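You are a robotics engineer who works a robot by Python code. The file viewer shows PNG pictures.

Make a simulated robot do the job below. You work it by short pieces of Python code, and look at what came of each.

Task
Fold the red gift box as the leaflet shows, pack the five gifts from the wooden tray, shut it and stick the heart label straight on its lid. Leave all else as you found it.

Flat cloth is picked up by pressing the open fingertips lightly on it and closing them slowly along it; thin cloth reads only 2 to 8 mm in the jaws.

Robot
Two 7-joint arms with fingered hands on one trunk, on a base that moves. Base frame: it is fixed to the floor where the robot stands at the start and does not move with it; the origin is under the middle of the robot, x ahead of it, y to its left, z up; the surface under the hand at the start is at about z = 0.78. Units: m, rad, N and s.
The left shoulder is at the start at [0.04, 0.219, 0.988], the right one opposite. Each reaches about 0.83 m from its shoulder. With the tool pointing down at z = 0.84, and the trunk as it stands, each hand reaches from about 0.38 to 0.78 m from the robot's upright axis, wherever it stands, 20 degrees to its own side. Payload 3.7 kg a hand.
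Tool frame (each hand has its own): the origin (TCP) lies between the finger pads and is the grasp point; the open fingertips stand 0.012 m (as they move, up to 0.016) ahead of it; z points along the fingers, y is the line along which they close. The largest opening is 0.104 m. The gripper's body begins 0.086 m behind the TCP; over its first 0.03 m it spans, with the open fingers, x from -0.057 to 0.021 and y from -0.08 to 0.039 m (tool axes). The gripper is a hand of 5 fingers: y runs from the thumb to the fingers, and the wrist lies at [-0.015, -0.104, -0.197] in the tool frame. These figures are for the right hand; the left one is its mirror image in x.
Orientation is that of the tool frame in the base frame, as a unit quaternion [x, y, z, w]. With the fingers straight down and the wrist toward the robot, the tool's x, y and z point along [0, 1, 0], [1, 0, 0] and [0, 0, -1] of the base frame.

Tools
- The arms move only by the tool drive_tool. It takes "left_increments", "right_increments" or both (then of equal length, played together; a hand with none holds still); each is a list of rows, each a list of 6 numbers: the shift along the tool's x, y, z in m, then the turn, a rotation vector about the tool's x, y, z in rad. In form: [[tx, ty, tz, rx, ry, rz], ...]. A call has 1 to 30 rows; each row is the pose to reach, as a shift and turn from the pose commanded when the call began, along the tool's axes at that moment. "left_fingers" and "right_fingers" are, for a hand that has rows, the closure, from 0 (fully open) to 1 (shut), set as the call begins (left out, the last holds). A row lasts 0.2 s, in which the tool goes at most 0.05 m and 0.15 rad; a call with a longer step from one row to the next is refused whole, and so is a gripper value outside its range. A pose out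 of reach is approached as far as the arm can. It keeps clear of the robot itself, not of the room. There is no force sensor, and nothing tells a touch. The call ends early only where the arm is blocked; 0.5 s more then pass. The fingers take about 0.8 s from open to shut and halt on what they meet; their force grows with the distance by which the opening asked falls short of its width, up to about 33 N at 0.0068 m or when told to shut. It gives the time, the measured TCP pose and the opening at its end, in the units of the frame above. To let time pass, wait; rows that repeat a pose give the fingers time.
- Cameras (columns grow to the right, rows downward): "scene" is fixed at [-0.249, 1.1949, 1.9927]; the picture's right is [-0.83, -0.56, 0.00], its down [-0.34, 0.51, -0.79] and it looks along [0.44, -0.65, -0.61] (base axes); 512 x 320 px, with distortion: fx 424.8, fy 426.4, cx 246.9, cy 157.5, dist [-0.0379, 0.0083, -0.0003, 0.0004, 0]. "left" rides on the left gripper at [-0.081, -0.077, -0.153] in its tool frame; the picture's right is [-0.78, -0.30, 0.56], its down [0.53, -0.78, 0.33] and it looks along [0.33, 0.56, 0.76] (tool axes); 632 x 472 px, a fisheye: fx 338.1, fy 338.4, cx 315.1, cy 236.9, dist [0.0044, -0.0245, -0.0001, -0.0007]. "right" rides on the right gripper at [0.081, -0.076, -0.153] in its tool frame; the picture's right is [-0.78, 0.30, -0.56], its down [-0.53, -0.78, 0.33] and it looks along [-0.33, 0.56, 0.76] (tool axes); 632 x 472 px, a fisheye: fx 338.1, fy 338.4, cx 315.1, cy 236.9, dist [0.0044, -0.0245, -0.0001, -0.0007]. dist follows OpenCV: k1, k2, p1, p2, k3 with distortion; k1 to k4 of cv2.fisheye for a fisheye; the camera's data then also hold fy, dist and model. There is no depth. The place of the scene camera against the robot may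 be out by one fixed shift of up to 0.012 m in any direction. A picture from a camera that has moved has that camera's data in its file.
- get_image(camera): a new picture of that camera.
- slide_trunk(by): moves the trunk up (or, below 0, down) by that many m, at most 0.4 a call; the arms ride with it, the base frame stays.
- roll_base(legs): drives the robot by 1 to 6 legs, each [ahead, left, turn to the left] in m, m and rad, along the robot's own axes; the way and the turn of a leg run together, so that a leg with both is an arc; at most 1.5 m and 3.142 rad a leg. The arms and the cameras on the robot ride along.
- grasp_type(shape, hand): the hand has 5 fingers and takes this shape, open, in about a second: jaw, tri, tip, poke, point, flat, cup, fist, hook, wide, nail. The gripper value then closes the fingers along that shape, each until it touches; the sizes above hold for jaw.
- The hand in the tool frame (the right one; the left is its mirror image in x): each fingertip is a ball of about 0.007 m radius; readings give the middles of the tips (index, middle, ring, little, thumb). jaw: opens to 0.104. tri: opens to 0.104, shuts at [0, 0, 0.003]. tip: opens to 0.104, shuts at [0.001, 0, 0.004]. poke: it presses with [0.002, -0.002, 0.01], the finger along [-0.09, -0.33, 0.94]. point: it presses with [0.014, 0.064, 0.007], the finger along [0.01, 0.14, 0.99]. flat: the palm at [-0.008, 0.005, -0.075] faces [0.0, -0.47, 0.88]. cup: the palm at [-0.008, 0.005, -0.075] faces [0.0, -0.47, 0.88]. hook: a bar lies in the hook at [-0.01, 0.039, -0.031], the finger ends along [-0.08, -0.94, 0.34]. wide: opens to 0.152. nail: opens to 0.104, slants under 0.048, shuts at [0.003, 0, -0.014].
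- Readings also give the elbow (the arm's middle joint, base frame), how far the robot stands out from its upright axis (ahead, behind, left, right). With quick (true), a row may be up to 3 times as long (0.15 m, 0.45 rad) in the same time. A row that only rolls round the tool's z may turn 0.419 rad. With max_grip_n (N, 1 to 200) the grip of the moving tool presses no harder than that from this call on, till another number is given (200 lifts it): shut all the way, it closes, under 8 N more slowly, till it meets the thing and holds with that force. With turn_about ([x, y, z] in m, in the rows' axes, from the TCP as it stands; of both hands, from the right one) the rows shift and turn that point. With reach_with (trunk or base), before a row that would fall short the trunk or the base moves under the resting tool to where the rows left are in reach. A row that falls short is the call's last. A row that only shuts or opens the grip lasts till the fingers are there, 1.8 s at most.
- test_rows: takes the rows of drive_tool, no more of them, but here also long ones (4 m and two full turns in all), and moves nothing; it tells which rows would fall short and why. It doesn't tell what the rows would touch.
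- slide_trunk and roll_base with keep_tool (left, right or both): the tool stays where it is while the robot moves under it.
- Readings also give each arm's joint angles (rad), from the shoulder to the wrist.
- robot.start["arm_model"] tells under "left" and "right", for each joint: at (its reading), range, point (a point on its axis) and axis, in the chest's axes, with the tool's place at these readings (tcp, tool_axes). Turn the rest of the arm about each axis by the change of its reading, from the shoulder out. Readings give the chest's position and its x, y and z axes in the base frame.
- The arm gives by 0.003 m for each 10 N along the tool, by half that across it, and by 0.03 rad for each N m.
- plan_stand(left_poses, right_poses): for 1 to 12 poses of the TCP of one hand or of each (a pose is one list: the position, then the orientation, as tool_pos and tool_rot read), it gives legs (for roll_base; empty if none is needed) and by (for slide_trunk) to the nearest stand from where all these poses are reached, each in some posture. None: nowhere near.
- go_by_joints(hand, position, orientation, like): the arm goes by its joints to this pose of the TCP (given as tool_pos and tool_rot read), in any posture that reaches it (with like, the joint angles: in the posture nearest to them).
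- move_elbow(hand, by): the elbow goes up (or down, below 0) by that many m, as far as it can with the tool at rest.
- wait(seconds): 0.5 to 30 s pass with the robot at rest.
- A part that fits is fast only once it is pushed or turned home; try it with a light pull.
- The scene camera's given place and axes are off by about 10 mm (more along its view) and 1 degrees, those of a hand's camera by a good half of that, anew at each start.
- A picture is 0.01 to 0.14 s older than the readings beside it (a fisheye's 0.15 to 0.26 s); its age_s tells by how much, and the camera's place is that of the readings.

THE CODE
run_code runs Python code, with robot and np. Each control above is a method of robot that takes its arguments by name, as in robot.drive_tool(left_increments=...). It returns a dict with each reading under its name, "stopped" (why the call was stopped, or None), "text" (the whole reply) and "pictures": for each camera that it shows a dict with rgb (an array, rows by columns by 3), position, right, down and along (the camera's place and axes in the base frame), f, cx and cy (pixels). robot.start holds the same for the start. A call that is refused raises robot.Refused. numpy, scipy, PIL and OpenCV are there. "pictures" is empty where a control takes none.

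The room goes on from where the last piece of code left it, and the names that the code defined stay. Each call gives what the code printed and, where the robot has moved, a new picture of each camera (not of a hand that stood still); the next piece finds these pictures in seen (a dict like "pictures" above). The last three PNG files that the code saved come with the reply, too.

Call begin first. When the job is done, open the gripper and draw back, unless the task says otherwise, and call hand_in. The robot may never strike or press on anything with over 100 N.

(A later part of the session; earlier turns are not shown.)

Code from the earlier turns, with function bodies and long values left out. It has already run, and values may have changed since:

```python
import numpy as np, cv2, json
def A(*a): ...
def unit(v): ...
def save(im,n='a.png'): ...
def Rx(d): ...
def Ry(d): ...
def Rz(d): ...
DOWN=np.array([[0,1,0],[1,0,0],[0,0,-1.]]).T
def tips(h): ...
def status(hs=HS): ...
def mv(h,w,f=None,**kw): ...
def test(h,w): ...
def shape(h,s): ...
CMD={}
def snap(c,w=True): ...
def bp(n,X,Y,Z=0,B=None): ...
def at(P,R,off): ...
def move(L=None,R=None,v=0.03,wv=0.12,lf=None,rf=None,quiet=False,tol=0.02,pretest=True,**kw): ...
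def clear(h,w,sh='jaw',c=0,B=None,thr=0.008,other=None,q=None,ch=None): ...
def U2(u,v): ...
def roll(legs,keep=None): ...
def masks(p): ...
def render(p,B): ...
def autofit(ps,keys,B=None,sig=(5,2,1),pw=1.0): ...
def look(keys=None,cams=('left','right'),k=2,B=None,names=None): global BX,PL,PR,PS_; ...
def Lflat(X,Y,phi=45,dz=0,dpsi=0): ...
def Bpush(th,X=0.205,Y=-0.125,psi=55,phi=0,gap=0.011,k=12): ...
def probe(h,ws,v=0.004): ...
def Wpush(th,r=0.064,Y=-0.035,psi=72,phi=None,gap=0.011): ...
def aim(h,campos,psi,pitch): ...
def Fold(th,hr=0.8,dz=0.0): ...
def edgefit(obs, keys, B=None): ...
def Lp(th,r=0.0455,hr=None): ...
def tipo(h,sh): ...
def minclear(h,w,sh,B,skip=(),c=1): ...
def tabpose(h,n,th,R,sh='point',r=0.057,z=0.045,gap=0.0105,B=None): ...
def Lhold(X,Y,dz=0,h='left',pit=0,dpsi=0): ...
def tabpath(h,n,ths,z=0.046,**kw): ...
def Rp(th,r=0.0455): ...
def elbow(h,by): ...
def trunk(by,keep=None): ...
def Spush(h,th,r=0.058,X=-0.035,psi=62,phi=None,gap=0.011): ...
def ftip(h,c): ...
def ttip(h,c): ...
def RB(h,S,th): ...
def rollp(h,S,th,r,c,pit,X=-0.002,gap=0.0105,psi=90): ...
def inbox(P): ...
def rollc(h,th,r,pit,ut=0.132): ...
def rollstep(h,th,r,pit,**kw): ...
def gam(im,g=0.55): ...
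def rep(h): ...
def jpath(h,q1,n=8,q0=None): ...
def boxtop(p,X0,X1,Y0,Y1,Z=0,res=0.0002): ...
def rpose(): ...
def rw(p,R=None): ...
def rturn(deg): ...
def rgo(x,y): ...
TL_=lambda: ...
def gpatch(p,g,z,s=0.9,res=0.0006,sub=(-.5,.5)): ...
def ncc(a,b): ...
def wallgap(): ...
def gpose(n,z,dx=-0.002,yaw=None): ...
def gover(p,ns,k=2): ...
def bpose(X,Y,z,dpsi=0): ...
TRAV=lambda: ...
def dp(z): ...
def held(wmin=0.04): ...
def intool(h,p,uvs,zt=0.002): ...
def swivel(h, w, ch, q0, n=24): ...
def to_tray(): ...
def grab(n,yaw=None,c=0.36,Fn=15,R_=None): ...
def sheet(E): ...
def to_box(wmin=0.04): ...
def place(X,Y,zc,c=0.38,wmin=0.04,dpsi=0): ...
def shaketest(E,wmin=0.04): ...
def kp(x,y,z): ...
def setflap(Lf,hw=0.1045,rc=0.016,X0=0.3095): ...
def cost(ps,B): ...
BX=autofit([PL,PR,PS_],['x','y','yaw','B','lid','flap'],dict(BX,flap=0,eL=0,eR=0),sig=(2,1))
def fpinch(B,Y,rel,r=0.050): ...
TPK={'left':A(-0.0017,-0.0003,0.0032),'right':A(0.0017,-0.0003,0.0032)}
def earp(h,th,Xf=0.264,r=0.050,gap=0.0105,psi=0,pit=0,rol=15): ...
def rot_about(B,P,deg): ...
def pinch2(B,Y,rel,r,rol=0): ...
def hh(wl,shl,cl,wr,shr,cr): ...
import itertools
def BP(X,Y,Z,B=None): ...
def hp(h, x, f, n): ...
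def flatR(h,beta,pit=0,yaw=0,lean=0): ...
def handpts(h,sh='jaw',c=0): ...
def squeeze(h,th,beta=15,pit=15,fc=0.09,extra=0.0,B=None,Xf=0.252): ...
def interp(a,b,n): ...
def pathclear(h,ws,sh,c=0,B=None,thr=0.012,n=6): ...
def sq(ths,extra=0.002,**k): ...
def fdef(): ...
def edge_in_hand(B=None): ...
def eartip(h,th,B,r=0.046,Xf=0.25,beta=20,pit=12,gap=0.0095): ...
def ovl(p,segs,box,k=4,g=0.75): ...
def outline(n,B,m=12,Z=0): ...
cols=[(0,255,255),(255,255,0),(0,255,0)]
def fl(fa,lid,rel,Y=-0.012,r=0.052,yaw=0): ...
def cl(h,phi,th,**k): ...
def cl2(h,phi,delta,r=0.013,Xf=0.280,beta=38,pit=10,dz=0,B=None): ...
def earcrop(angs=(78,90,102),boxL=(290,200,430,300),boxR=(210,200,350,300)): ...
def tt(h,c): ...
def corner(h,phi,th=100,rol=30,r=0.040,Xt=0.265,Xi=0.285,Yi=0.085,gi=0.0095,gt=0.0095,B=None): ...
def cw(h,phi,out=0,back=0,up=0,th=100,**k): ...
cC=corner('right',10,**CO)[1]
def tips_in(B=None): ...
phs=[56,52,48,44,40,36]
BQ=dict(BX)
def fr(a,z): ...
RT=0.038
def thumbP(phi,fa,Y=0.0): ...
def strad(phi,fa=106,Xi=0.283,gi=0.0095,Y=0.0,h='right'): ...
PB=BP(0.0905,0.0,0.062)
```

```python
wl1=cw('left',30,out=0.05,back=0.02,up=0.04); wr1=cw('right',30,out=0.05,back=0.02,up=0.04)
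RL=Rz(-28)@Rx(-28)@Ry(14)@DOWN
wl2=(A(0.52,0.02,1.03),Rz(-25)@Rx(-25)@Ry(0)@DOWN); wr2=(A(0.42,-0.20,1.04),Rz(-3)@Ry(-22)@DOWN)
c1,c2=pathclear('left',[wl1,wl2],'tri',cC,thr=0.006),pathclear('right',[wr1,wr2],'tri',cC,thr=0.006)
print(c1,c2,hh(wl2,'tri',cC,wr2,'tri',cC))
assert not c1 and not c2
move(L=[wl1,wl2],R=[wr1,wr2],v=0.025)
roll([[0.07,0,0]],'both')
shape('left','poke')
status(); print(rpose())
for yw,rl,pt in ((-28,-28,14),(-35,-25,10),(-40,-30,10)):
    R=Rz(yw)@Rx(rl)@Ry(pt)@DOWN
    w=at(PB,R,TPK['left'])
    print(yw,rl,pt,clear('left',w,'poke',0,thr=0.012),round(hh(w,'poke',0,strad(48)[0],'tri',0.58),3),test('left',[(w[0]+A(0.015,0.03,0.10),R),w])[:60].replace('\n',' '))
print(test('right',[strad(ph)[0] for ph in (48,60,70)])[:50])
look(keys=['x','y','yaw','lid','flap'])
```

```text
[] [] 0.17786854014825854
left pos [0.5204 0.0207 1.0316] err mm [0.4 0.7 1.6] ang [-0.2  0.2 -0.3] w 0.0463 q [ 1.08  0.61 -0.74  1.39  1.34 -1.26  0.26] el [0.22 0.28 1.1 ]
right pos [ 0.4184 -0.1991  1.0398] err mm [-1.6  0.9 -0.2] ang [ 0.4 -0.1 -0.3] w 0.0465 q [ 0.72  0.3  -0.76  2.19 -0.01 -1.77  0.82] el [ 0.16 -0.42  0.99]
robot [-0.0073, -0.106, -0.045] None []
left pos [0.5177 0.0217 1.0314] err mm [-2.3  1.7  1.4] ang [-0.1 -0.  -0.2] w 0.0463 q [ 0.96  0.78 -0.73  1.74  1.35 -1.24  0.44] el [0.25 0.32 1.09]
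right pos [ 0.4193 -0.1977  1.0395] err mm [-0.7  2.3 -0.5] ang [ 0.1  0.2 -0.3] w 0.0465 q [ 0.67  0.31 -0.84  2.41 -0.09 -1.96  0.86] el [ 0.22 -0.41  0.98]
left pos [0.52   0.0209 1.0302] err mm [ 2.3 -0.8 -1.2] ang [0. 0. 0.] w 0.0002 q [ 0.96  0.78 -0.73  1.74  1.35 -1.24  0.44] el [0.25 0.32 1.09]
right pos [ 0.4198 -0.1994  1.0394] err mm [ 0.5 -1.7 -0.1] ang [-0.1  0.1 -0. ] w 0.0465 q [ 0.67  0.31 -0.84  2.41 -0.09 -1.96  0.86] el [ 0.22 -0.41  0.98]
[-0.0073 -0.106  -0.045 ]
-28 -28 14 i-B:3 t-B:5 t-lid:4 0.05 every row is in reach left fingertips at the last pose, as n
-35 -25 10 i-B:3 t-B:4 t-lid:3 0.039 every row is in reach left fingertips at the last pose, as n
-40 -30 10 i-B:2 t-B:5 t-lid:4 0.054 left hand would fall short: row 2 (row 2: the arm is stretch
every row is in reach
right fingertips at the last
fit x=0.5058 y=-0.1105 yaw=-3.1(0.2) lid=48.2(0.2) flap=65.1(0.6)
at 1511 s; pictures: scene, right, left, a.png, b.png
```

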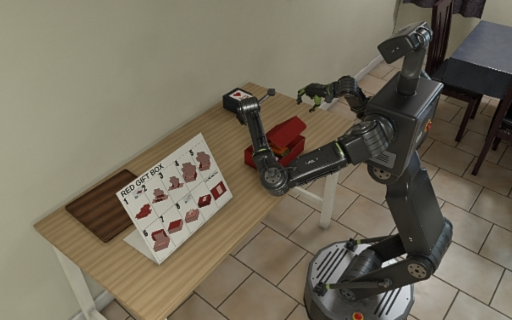

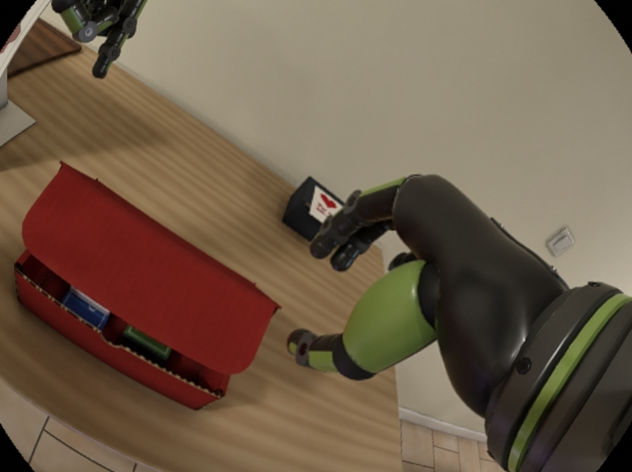

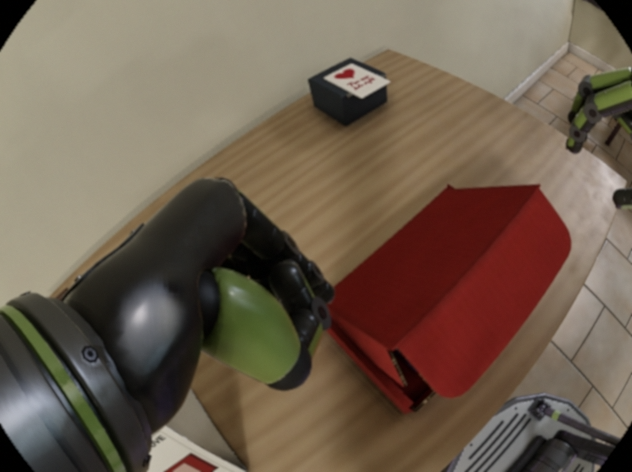

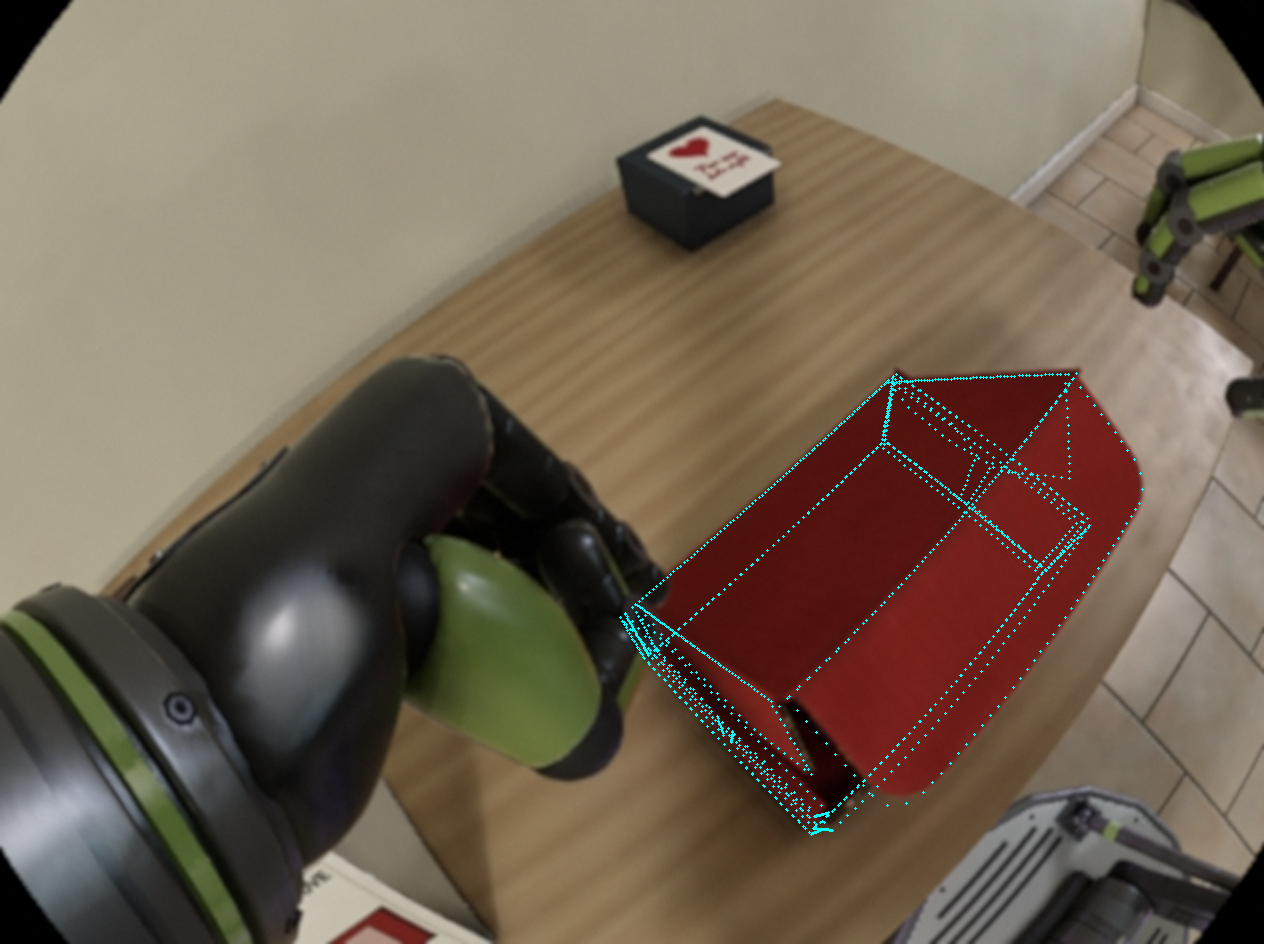

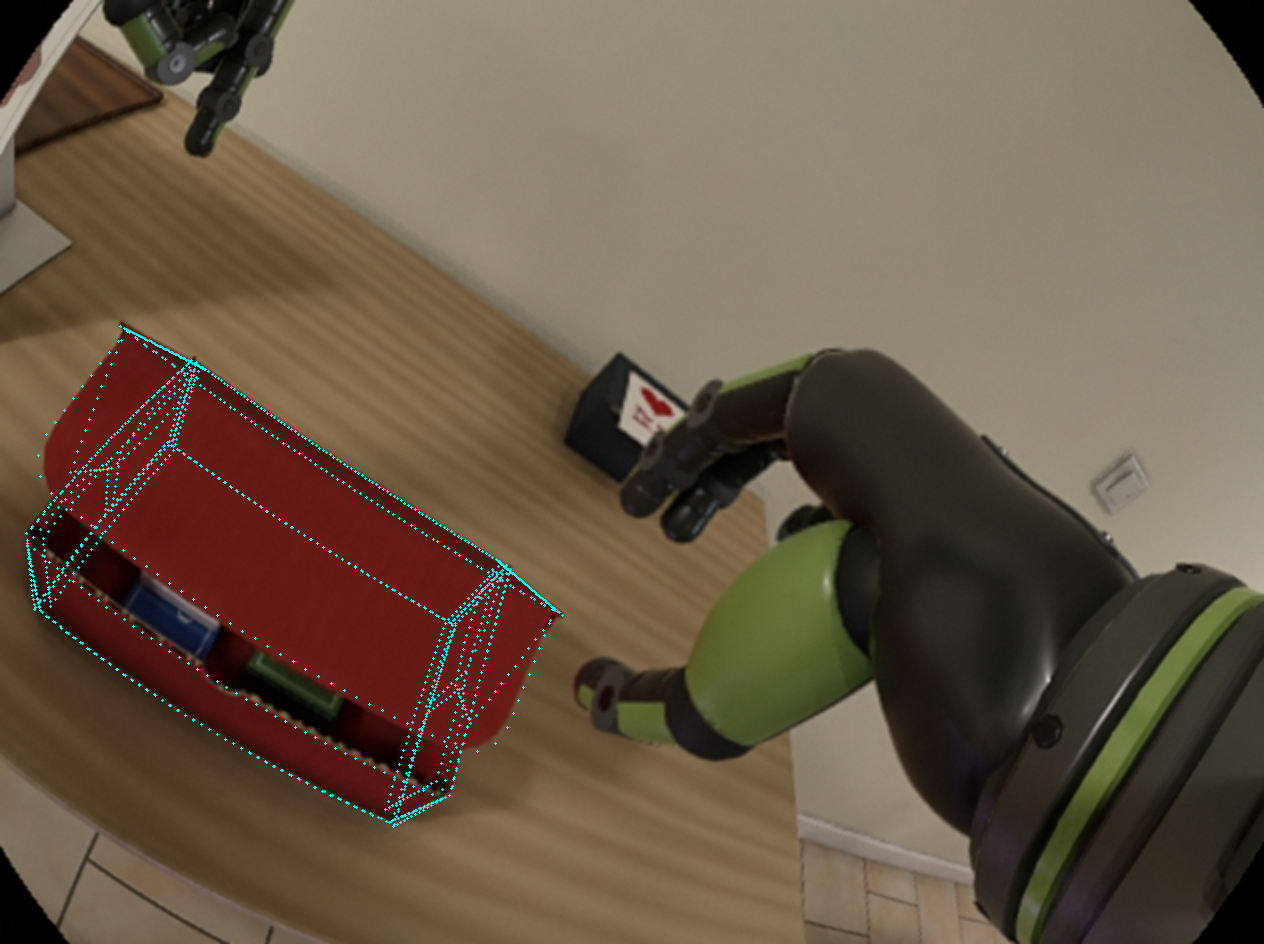

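```python
BX.update(x=0.507,y=-0.1108,yaw=-2.9,flap=67); BQ=dict(BX)
def sw(phi,fa,off=0.0):
    w,c=strad(phi); B=dict(BQ,lid=phi)
    v=bp('lid',0,0,1,B)-bp('lid',0,0,0,B)
    return (w[0]+thumbP(phi,fa)-thumbP(phi,106)-v*off,w[1])
cS=strad(48)[1]
wb=at(BP(0.0925,0.0,0.061),RL,TPK['left'])
WL=[(wb[0]+A(0.01,0.05,0.13),RL),(wb[0]+A(0.012,0.005,0.04),RL),(wb[0]+A(0.008,0,0),RL),wb]
w0=sw(48,55)
WR=[(w0[0]+A(-0.01,0,0.04),w0[1]),w0]
c1,c2=pathclear('left',WL[:3],'poke',0,thr=0.006),pathclear('right',WR,'tri',cS,thr=0.004)
print(c1,c2,[round(hh(w,'poke',0,CMD['right'],'tri',cS),3) for w in WL],hh(wb,'poke',0,w0,'tri',cS))
assert not c1
mv('left',WL[:2],v=0.025); mv('left',WL[2:],v=0.008)
mv('right',WR[:1],f=cS,v=0.02)
look(keys=['x','y','yaw','lid','flap'])
```

```text
[] [] [np.float64(0.188), np.float64(0.14), np.float64(0.135), np.float64(0.129)] 0.0518476320867904
left pos [ 0.6149 -0.1087  0.8826] err mm [ 1.2 -0.3  0.7] ang [ 0.2 -0.2 -0.3] w 0.0002 q [ 1.19  0.04 -0.86  0.44  1.35 -1.17 -0.2 ] el [0.34 0.1  1.11]
left pos [ 0.6016 -0.1141  0.8421] err mm [-0.1 -0.7  0.2] ang [ 0.2 -0.1 -0.2] w 0.0002 q [ 1.14  0.04 -0.95  0.43  1.42 -1.09 -0.22] el [0.33 0.1  1.09]
right pos [ 0.4483 -0.1109  1.0185] err mm [-0.7 -2.5  1.3] ang [ 0.1 -0.1  0. ] w 0.0399 q [ 0.73  0.09 -1.01  2.13 -0.22 -1.89  0.93] el [ 0.24 -0.35  0.98]
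fit x=0.5048 y=-0.1094 yaw=-3.6(0.1) lid=47.6(0.2) flap=71.8(1.1)
at 1518 s; pictures: scene, right, left, a.png, b.png
```

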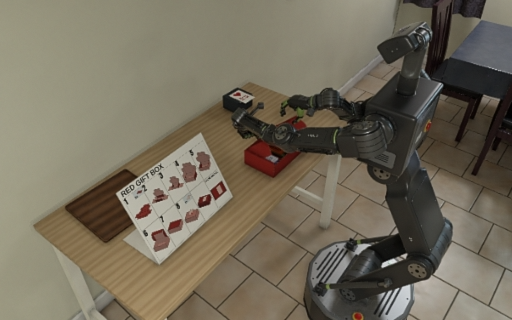

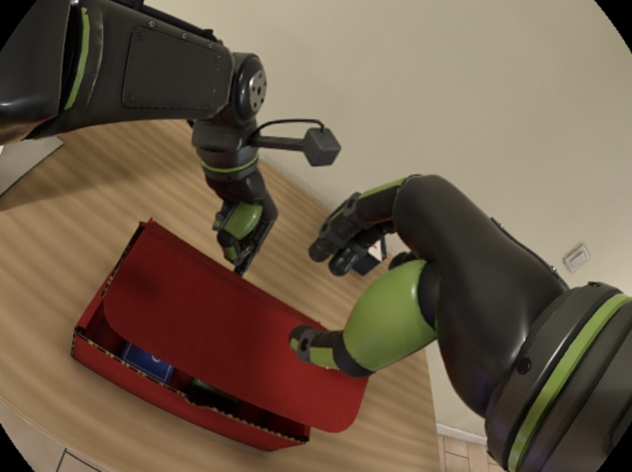

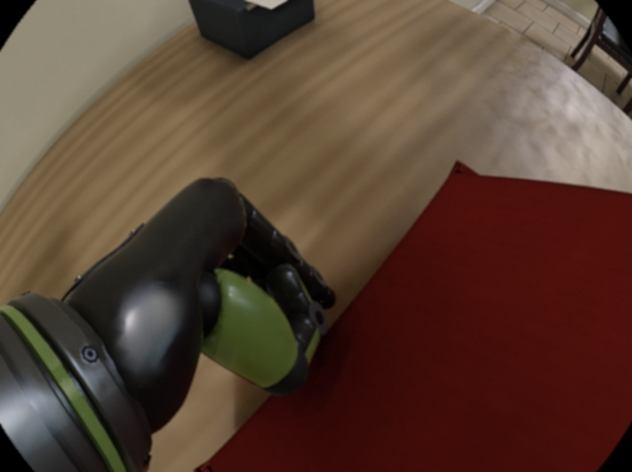

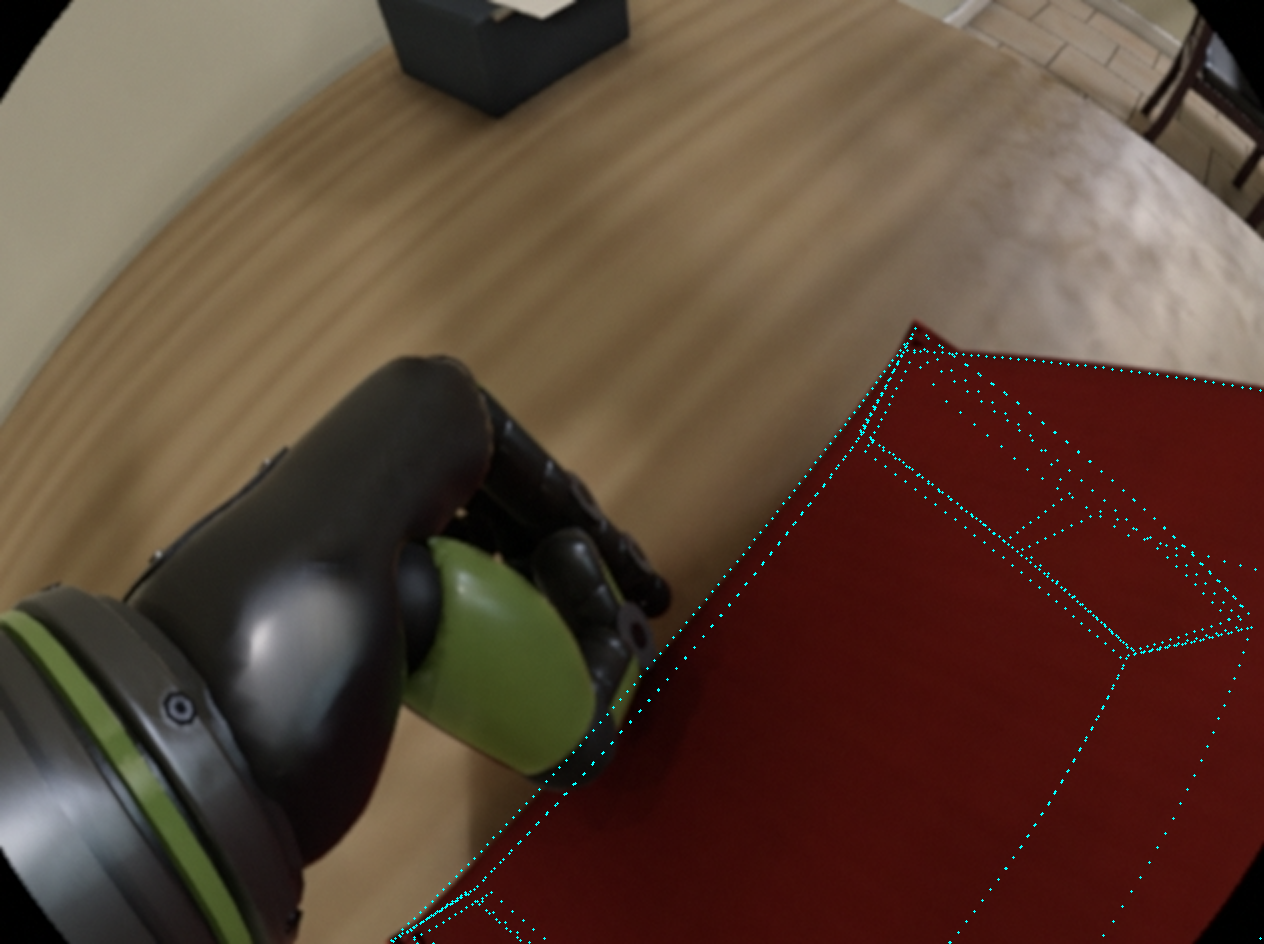

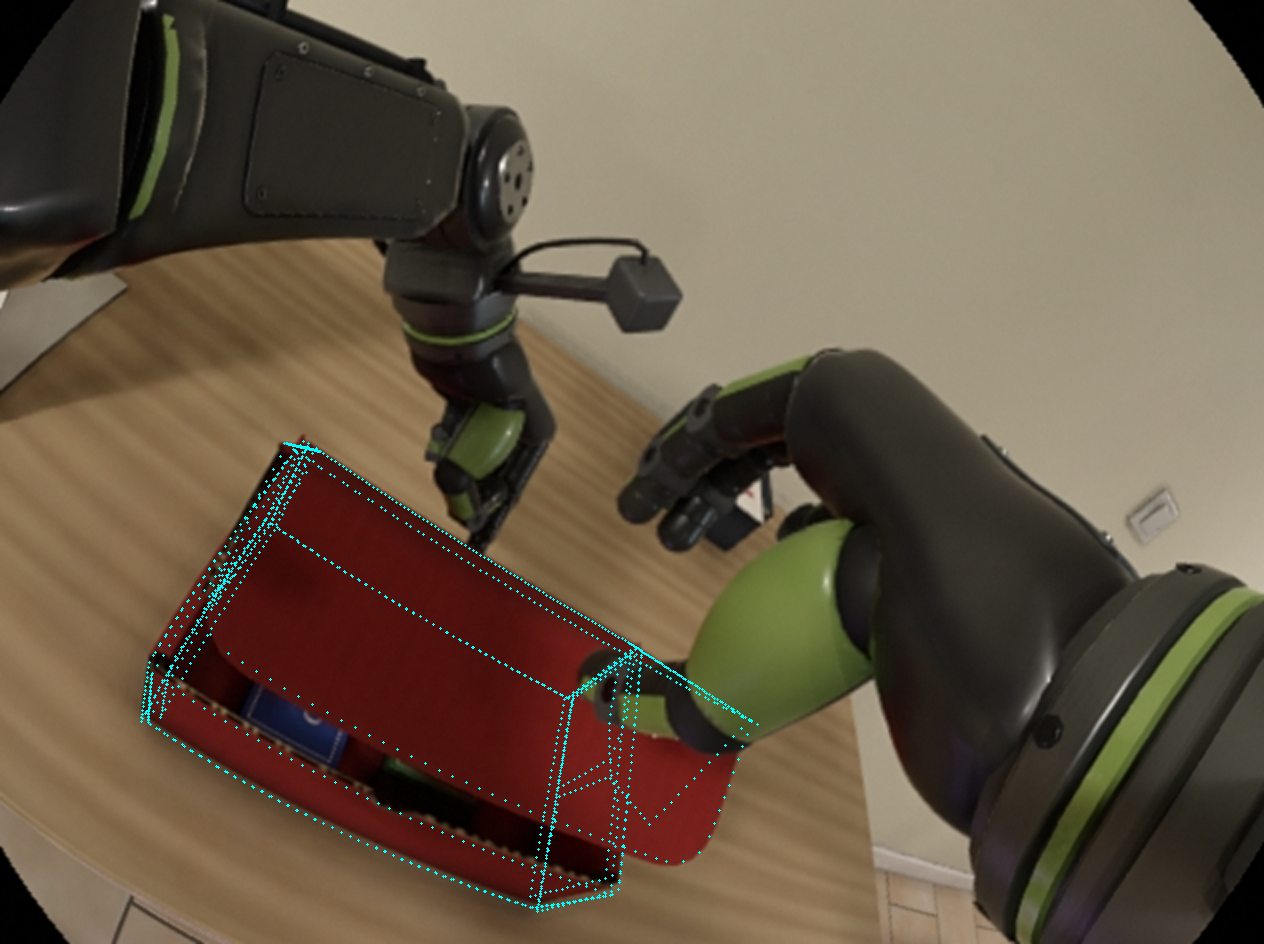

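```python
BX.update(x=0.506,y=-0.1103,yaw=-3.1,flap=68,lid=48); BQ=dict(BX)
mv('left',[(CMD['left'][0]+A(-0.004,0,0),RL)],v=0.004)
mv('right',[sw(48,55)],v=0.01)
mv('right',[sw(48,fa) for fa in range(60,106,5)],v=0.003)
BX.update(flap=98,lid=50)
look(keys=['x','y','yaw','lid','flap'])
def tipsR(B=None):
    B=B or BX; T=tips('right')
    O=bp('flap',0.3095,0,0,B); M=np.c_[bp('flap',1.3095,0,0,B)-O,bp('flap',0.3095,1,0,B)-O,bp('flap',0.3095,0,1,B)-O]
    O2=bp('lid',0,0,0,B); M2=np.c_[bp('lid',1,0,0,B)-O2,bp('lid',0,1,0,B)-O2,bp('lid',0,0,1,B)-O2]
    Rb=Rz(B['yaw']); O3=A(B['x'],B['y'],B['z'])
    print('thumb in flap',np.round((T[4]-O)@M*1000),'fingers in lid',np.round((T[:2]-O2)@M2*1000).tolist(),'left tip in box',np.round((tips('left')[0]-O3)@Rb*1000),'flap tip in box',np.round((bp('flap',0.3785,0,-0.0015,B)-O3)@Rb*1000))
tipsR()
```

```text
left pos [ 0.5985 -0.1158  0.8427] err mm [ 0.8 -2.4  0.8] ang [ 0.1 -0.  -0.1] w 0.0002 q [ 1.12  0.06 -0.95  0.5   1.41 -1.09 -0.18] el [0.33 0.11 1.09]
right pos [ 0.459  -0.1089  0.9771] err mm [ 1.  -1.2 -0.1] ang [0.1 0.  0.3] w 0.0399 q [ 0.66  0.13 -1.04  2.06 -0.27 -1.76  0.98] el [ 0.22 -0.36  0.97]
right pos [ 0.4705 -0.1096  0.9478] err mm [-0.4 -1.2  1.1] ang [0.1 0.1 0.3] w 0.0404 q [ 0.63  0.16 -1.06  1.99 -0.28 -1.66  1.03] el [ 0.22 -0.37  0.96]
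fit x=0.5098 y=-0.1106 yaw=-3.7(0.1) lid=51.8(0.1) flap=94.6(0.7)
thumb in flap [ 31.  -2. -11.] fingers in lid [[290.0, 6.0, -17.0], [290.0, -10.0, -17.0]] left tip in box [88. -3. 62.] flap tip in box [-79.   0. 119.]
at 1526 s; pictures: scene, right, left, a.png, b.png
```

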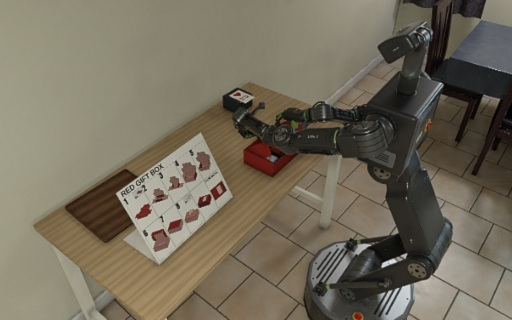

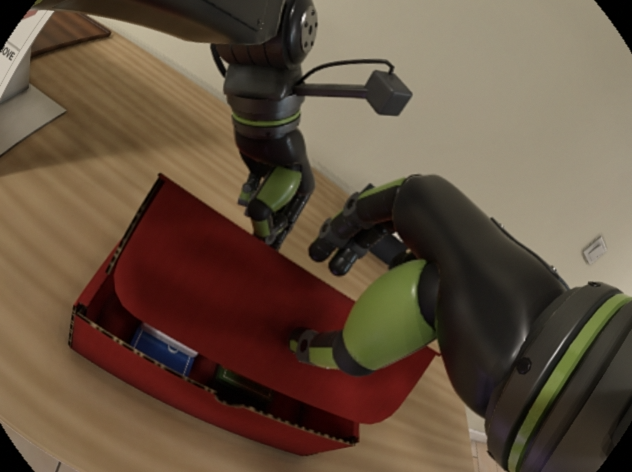

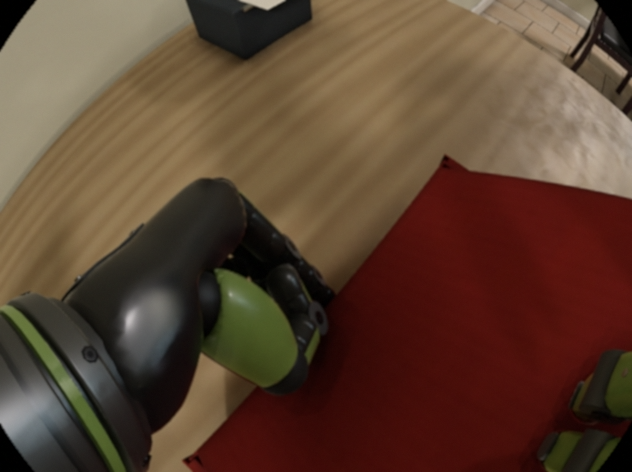

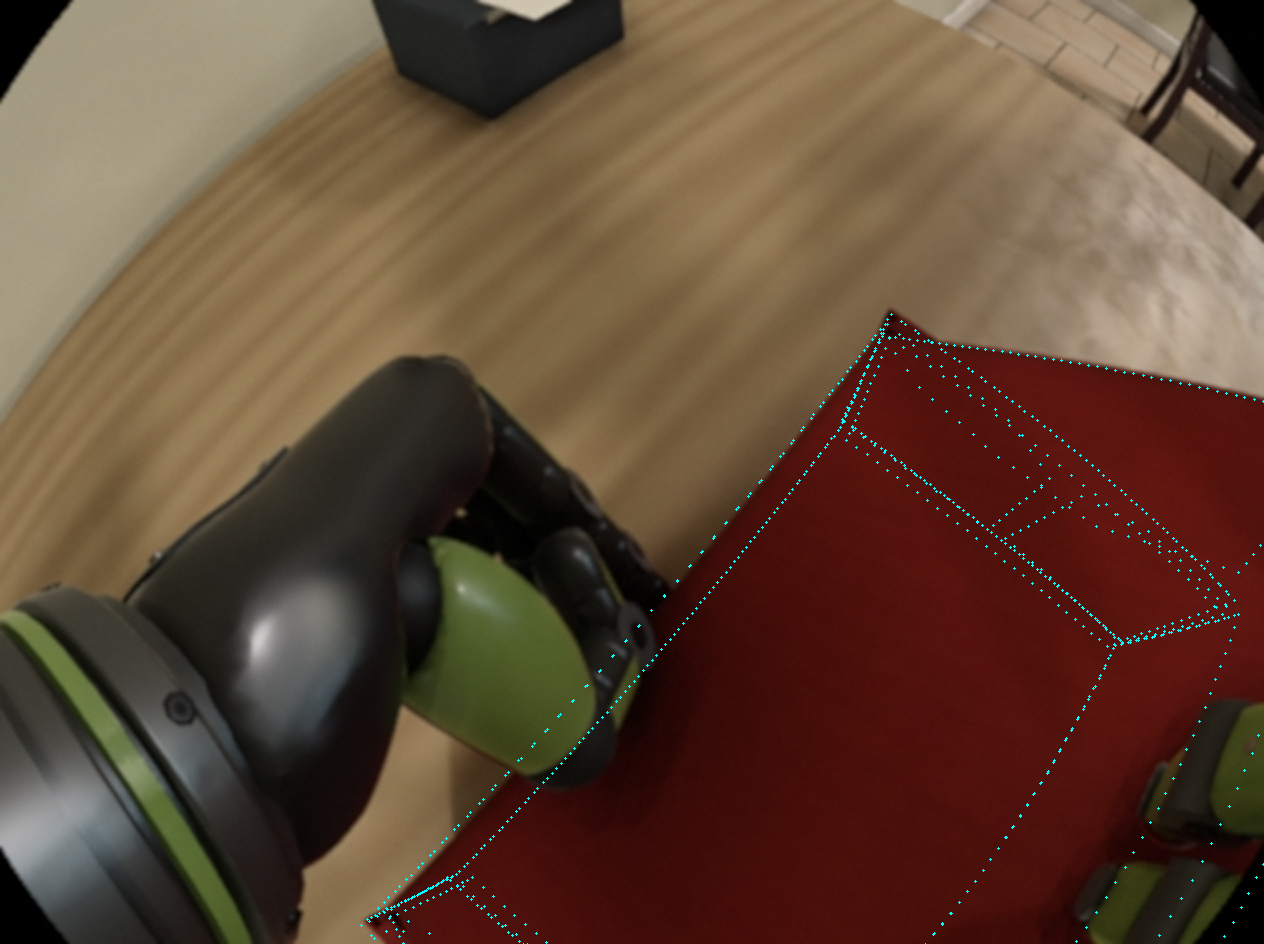

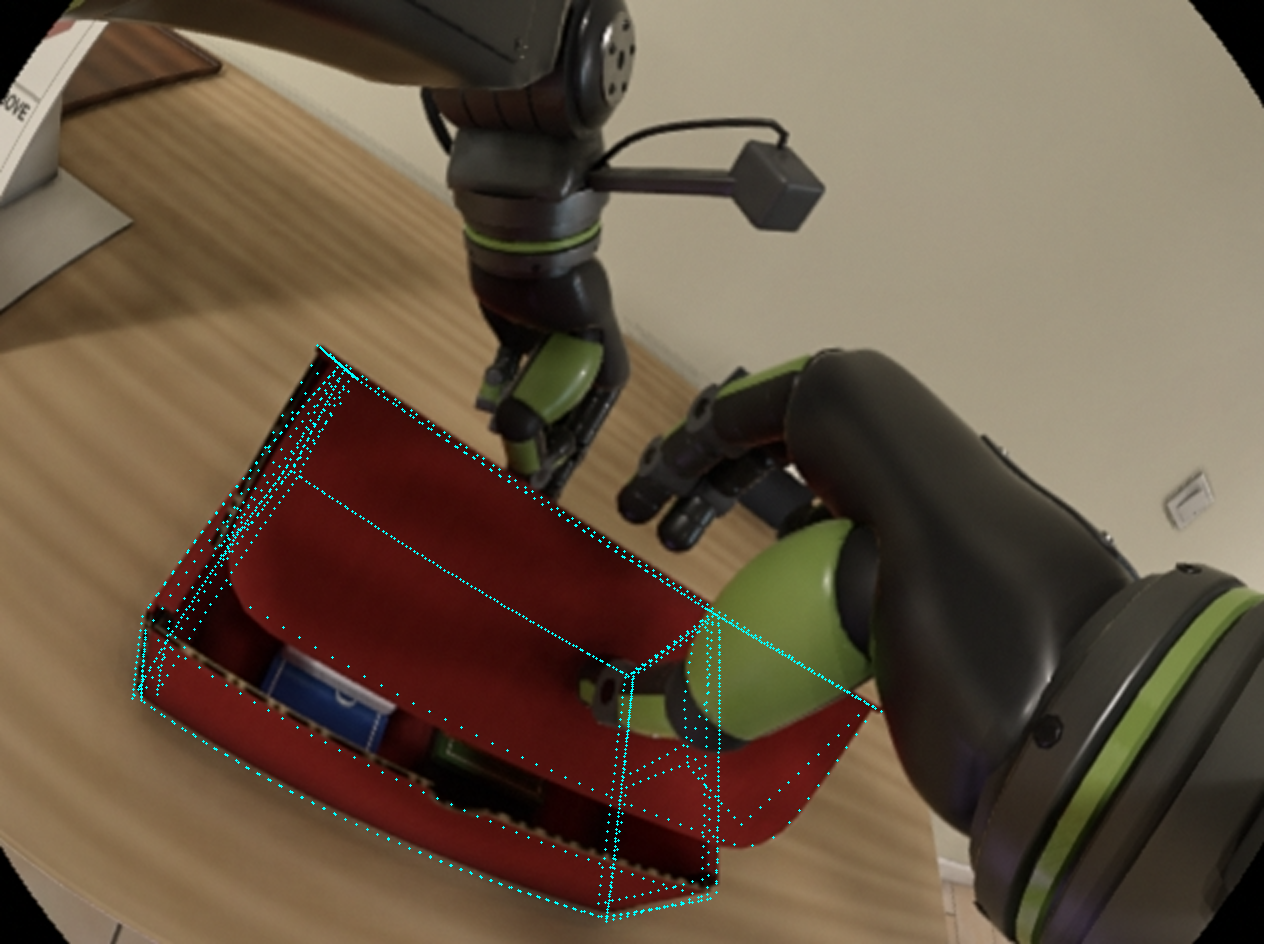

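```python
BQ=dict(BX,x=0.5095,yaw=-3.4)
seq=[(50,103),(52,107),(54,110),(56,111),(58,111),(60,111)]
mv('right',[sw(*a) for a in seq],v=0.003,wv=0.04)
BX.update(flap=105,lid=60)
look(keys=['x','y','yaw','lid','flap','F'])
tipsR()
pr=snap('right')
save(ovl(pr,[(outline('flap',dict(BX,flap=t),Z=-0.0015),c) for t,c in zip((97,104,111),cols)],(60,240,400,472),k=4,g=0.6),'c.png')
```

```text
right pos [ 0.4604 -0.1096  0.9198] err mm [-1.6 -1.8  0.8] ang [ 0.2 -0.2  0.3] w 0.04 q [ 0.52  0.23 -1.21  1.97 -0.6  -1.51  1.2 ] el [ 0.18 -0.38  0.95]
fit x=0.5116 y=-0.1112 yaw=-4.4(0.1) lid=62.9(0.1) flap=107.6(0.8) F=88.1(35.1)
thumb in flap [ 30.  -3. -12.] fingers in lid [[286.0, 6.0, -16.0], [286.0, -11.0, -16.0]] left tip in box [86. -1. 61.] flap tip in box [-69.   0.  82.]
at 1529 s; pictures: scene, right, a.png, b.png, c.png
```

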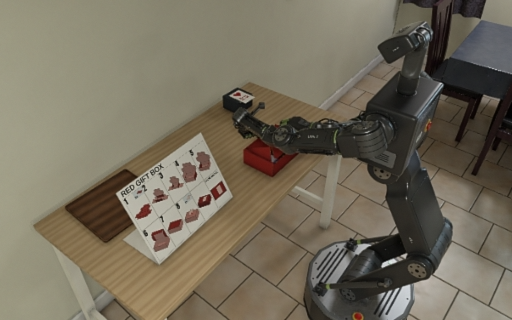

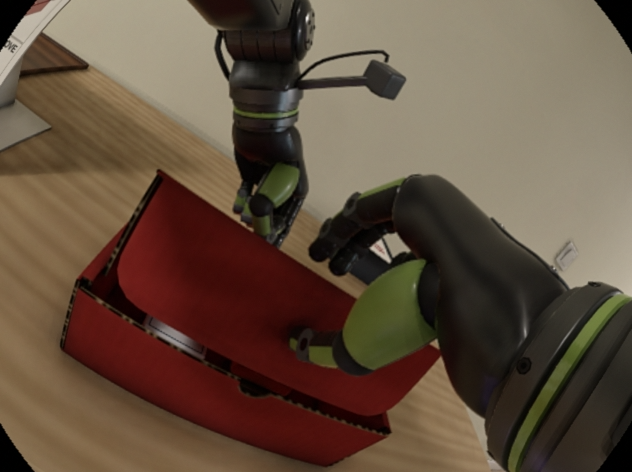

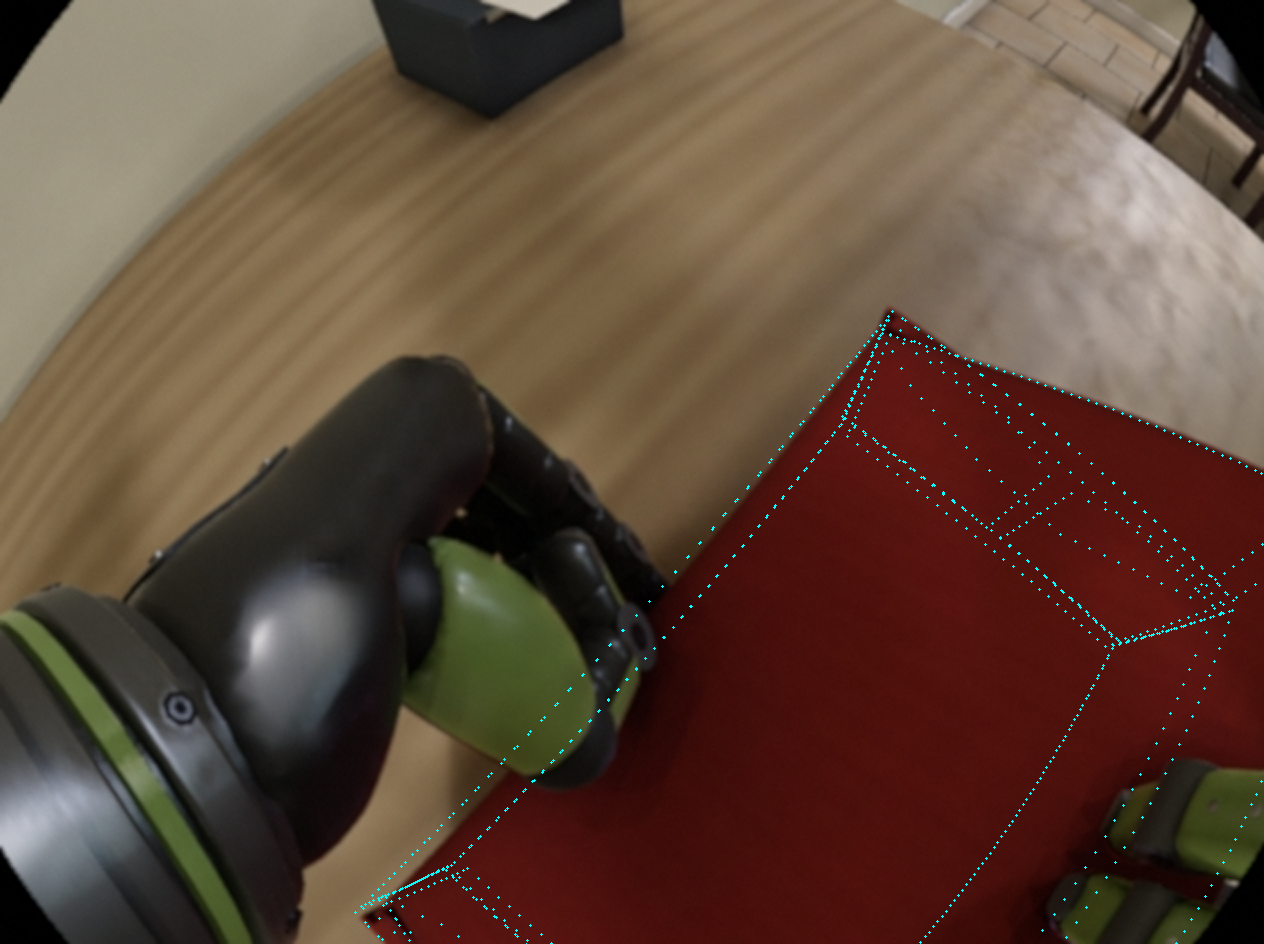

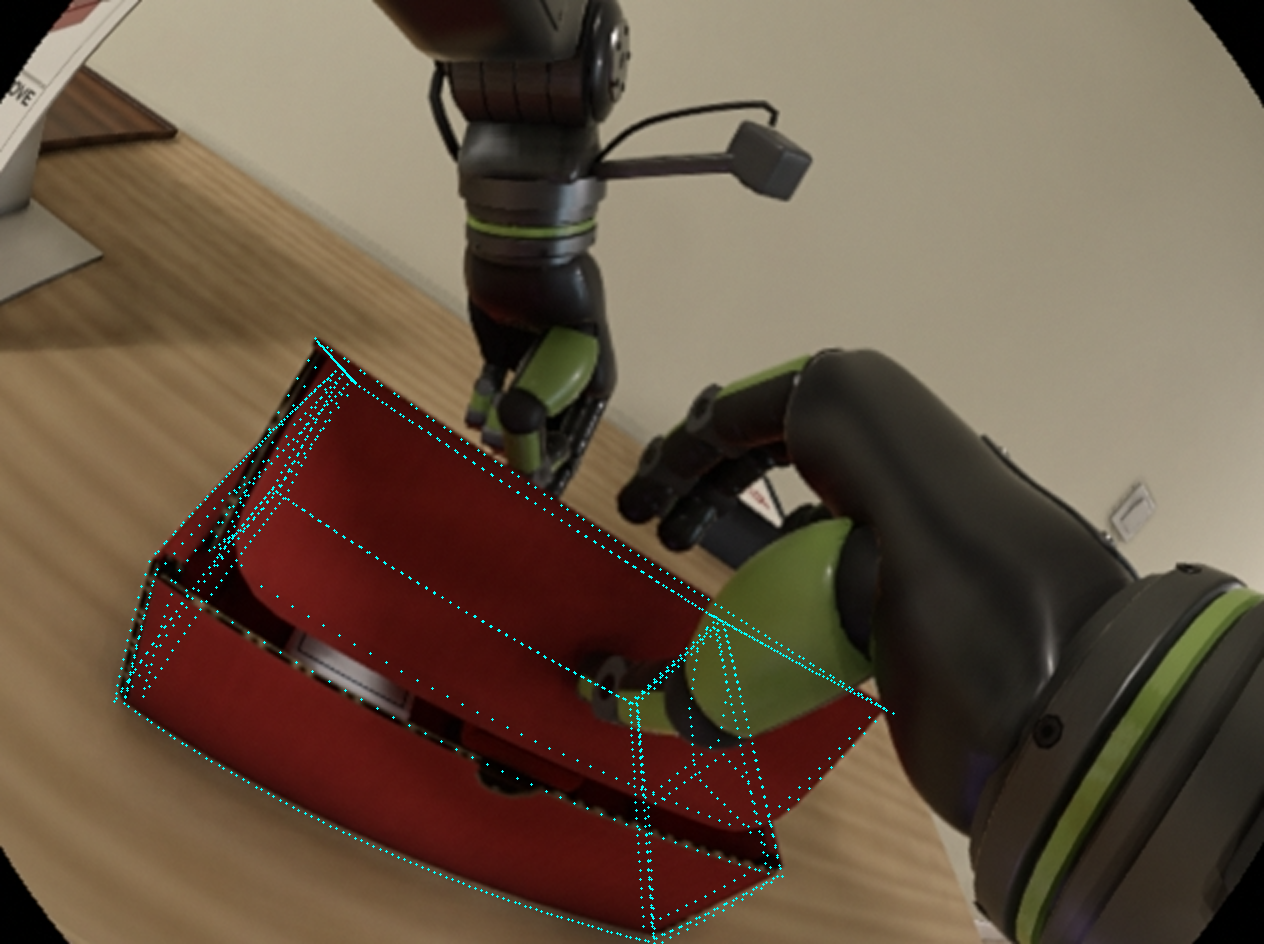

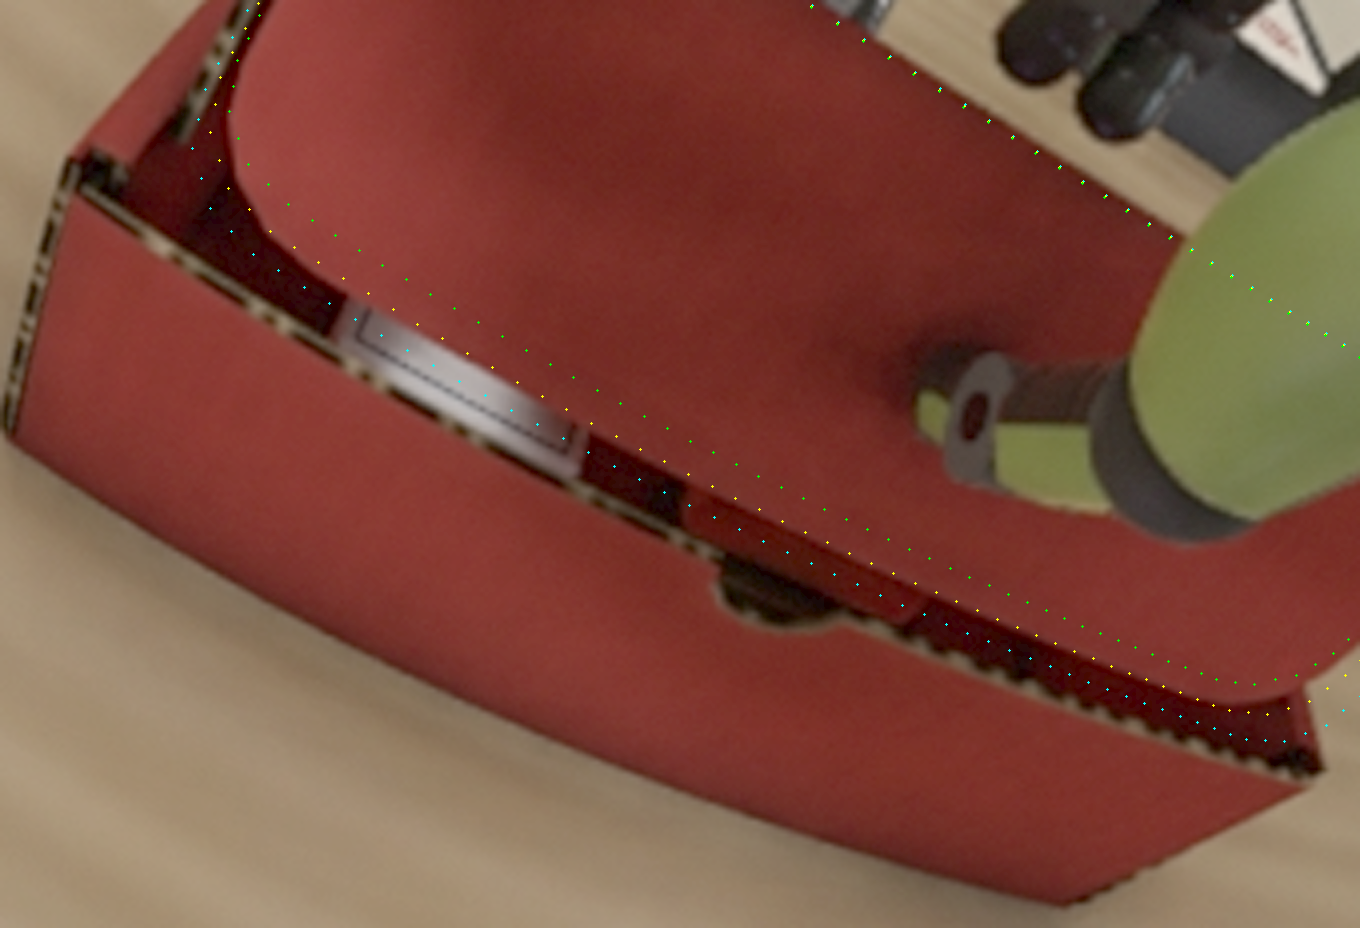

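```python
BX['F']=87
seq=[(62,111),(64,110),(66,110),(68,109),(70,109)]
mv('right',[sw(*a) for a in seq],v=0.003,wv=0.04)
BX.update(flap=104,lid=72)
look(keys=['x','y','yaw','lid','flap'])
tipsR()
```

```text
right pos [ 0.4527 -0.1096  0.8969] err mm [ 0.9 -2.4  0.6] ang [0.1 0.1 0.2] w 0.04 q [ 0.46  0.26 -1.33  1.89 -0.87 -1.44  1.39] el [ 0.17 -0.4   0.94]
fit x=0.5120 y=-0.1113 yaw=-4.5(0.1) lid=70.1(0.1) flap=104.9(1.0)
thumb in flap [ 38.  -4. -11.] fingers in lid [[286.0, 4.0, -10.0], [286.0, -12.0, -10.0]] left tip in box [85. -1. 62.] flap tip in box [-72.   0.  64.]
at 1532 s; pictures: scene, right, a.png, b.png
```

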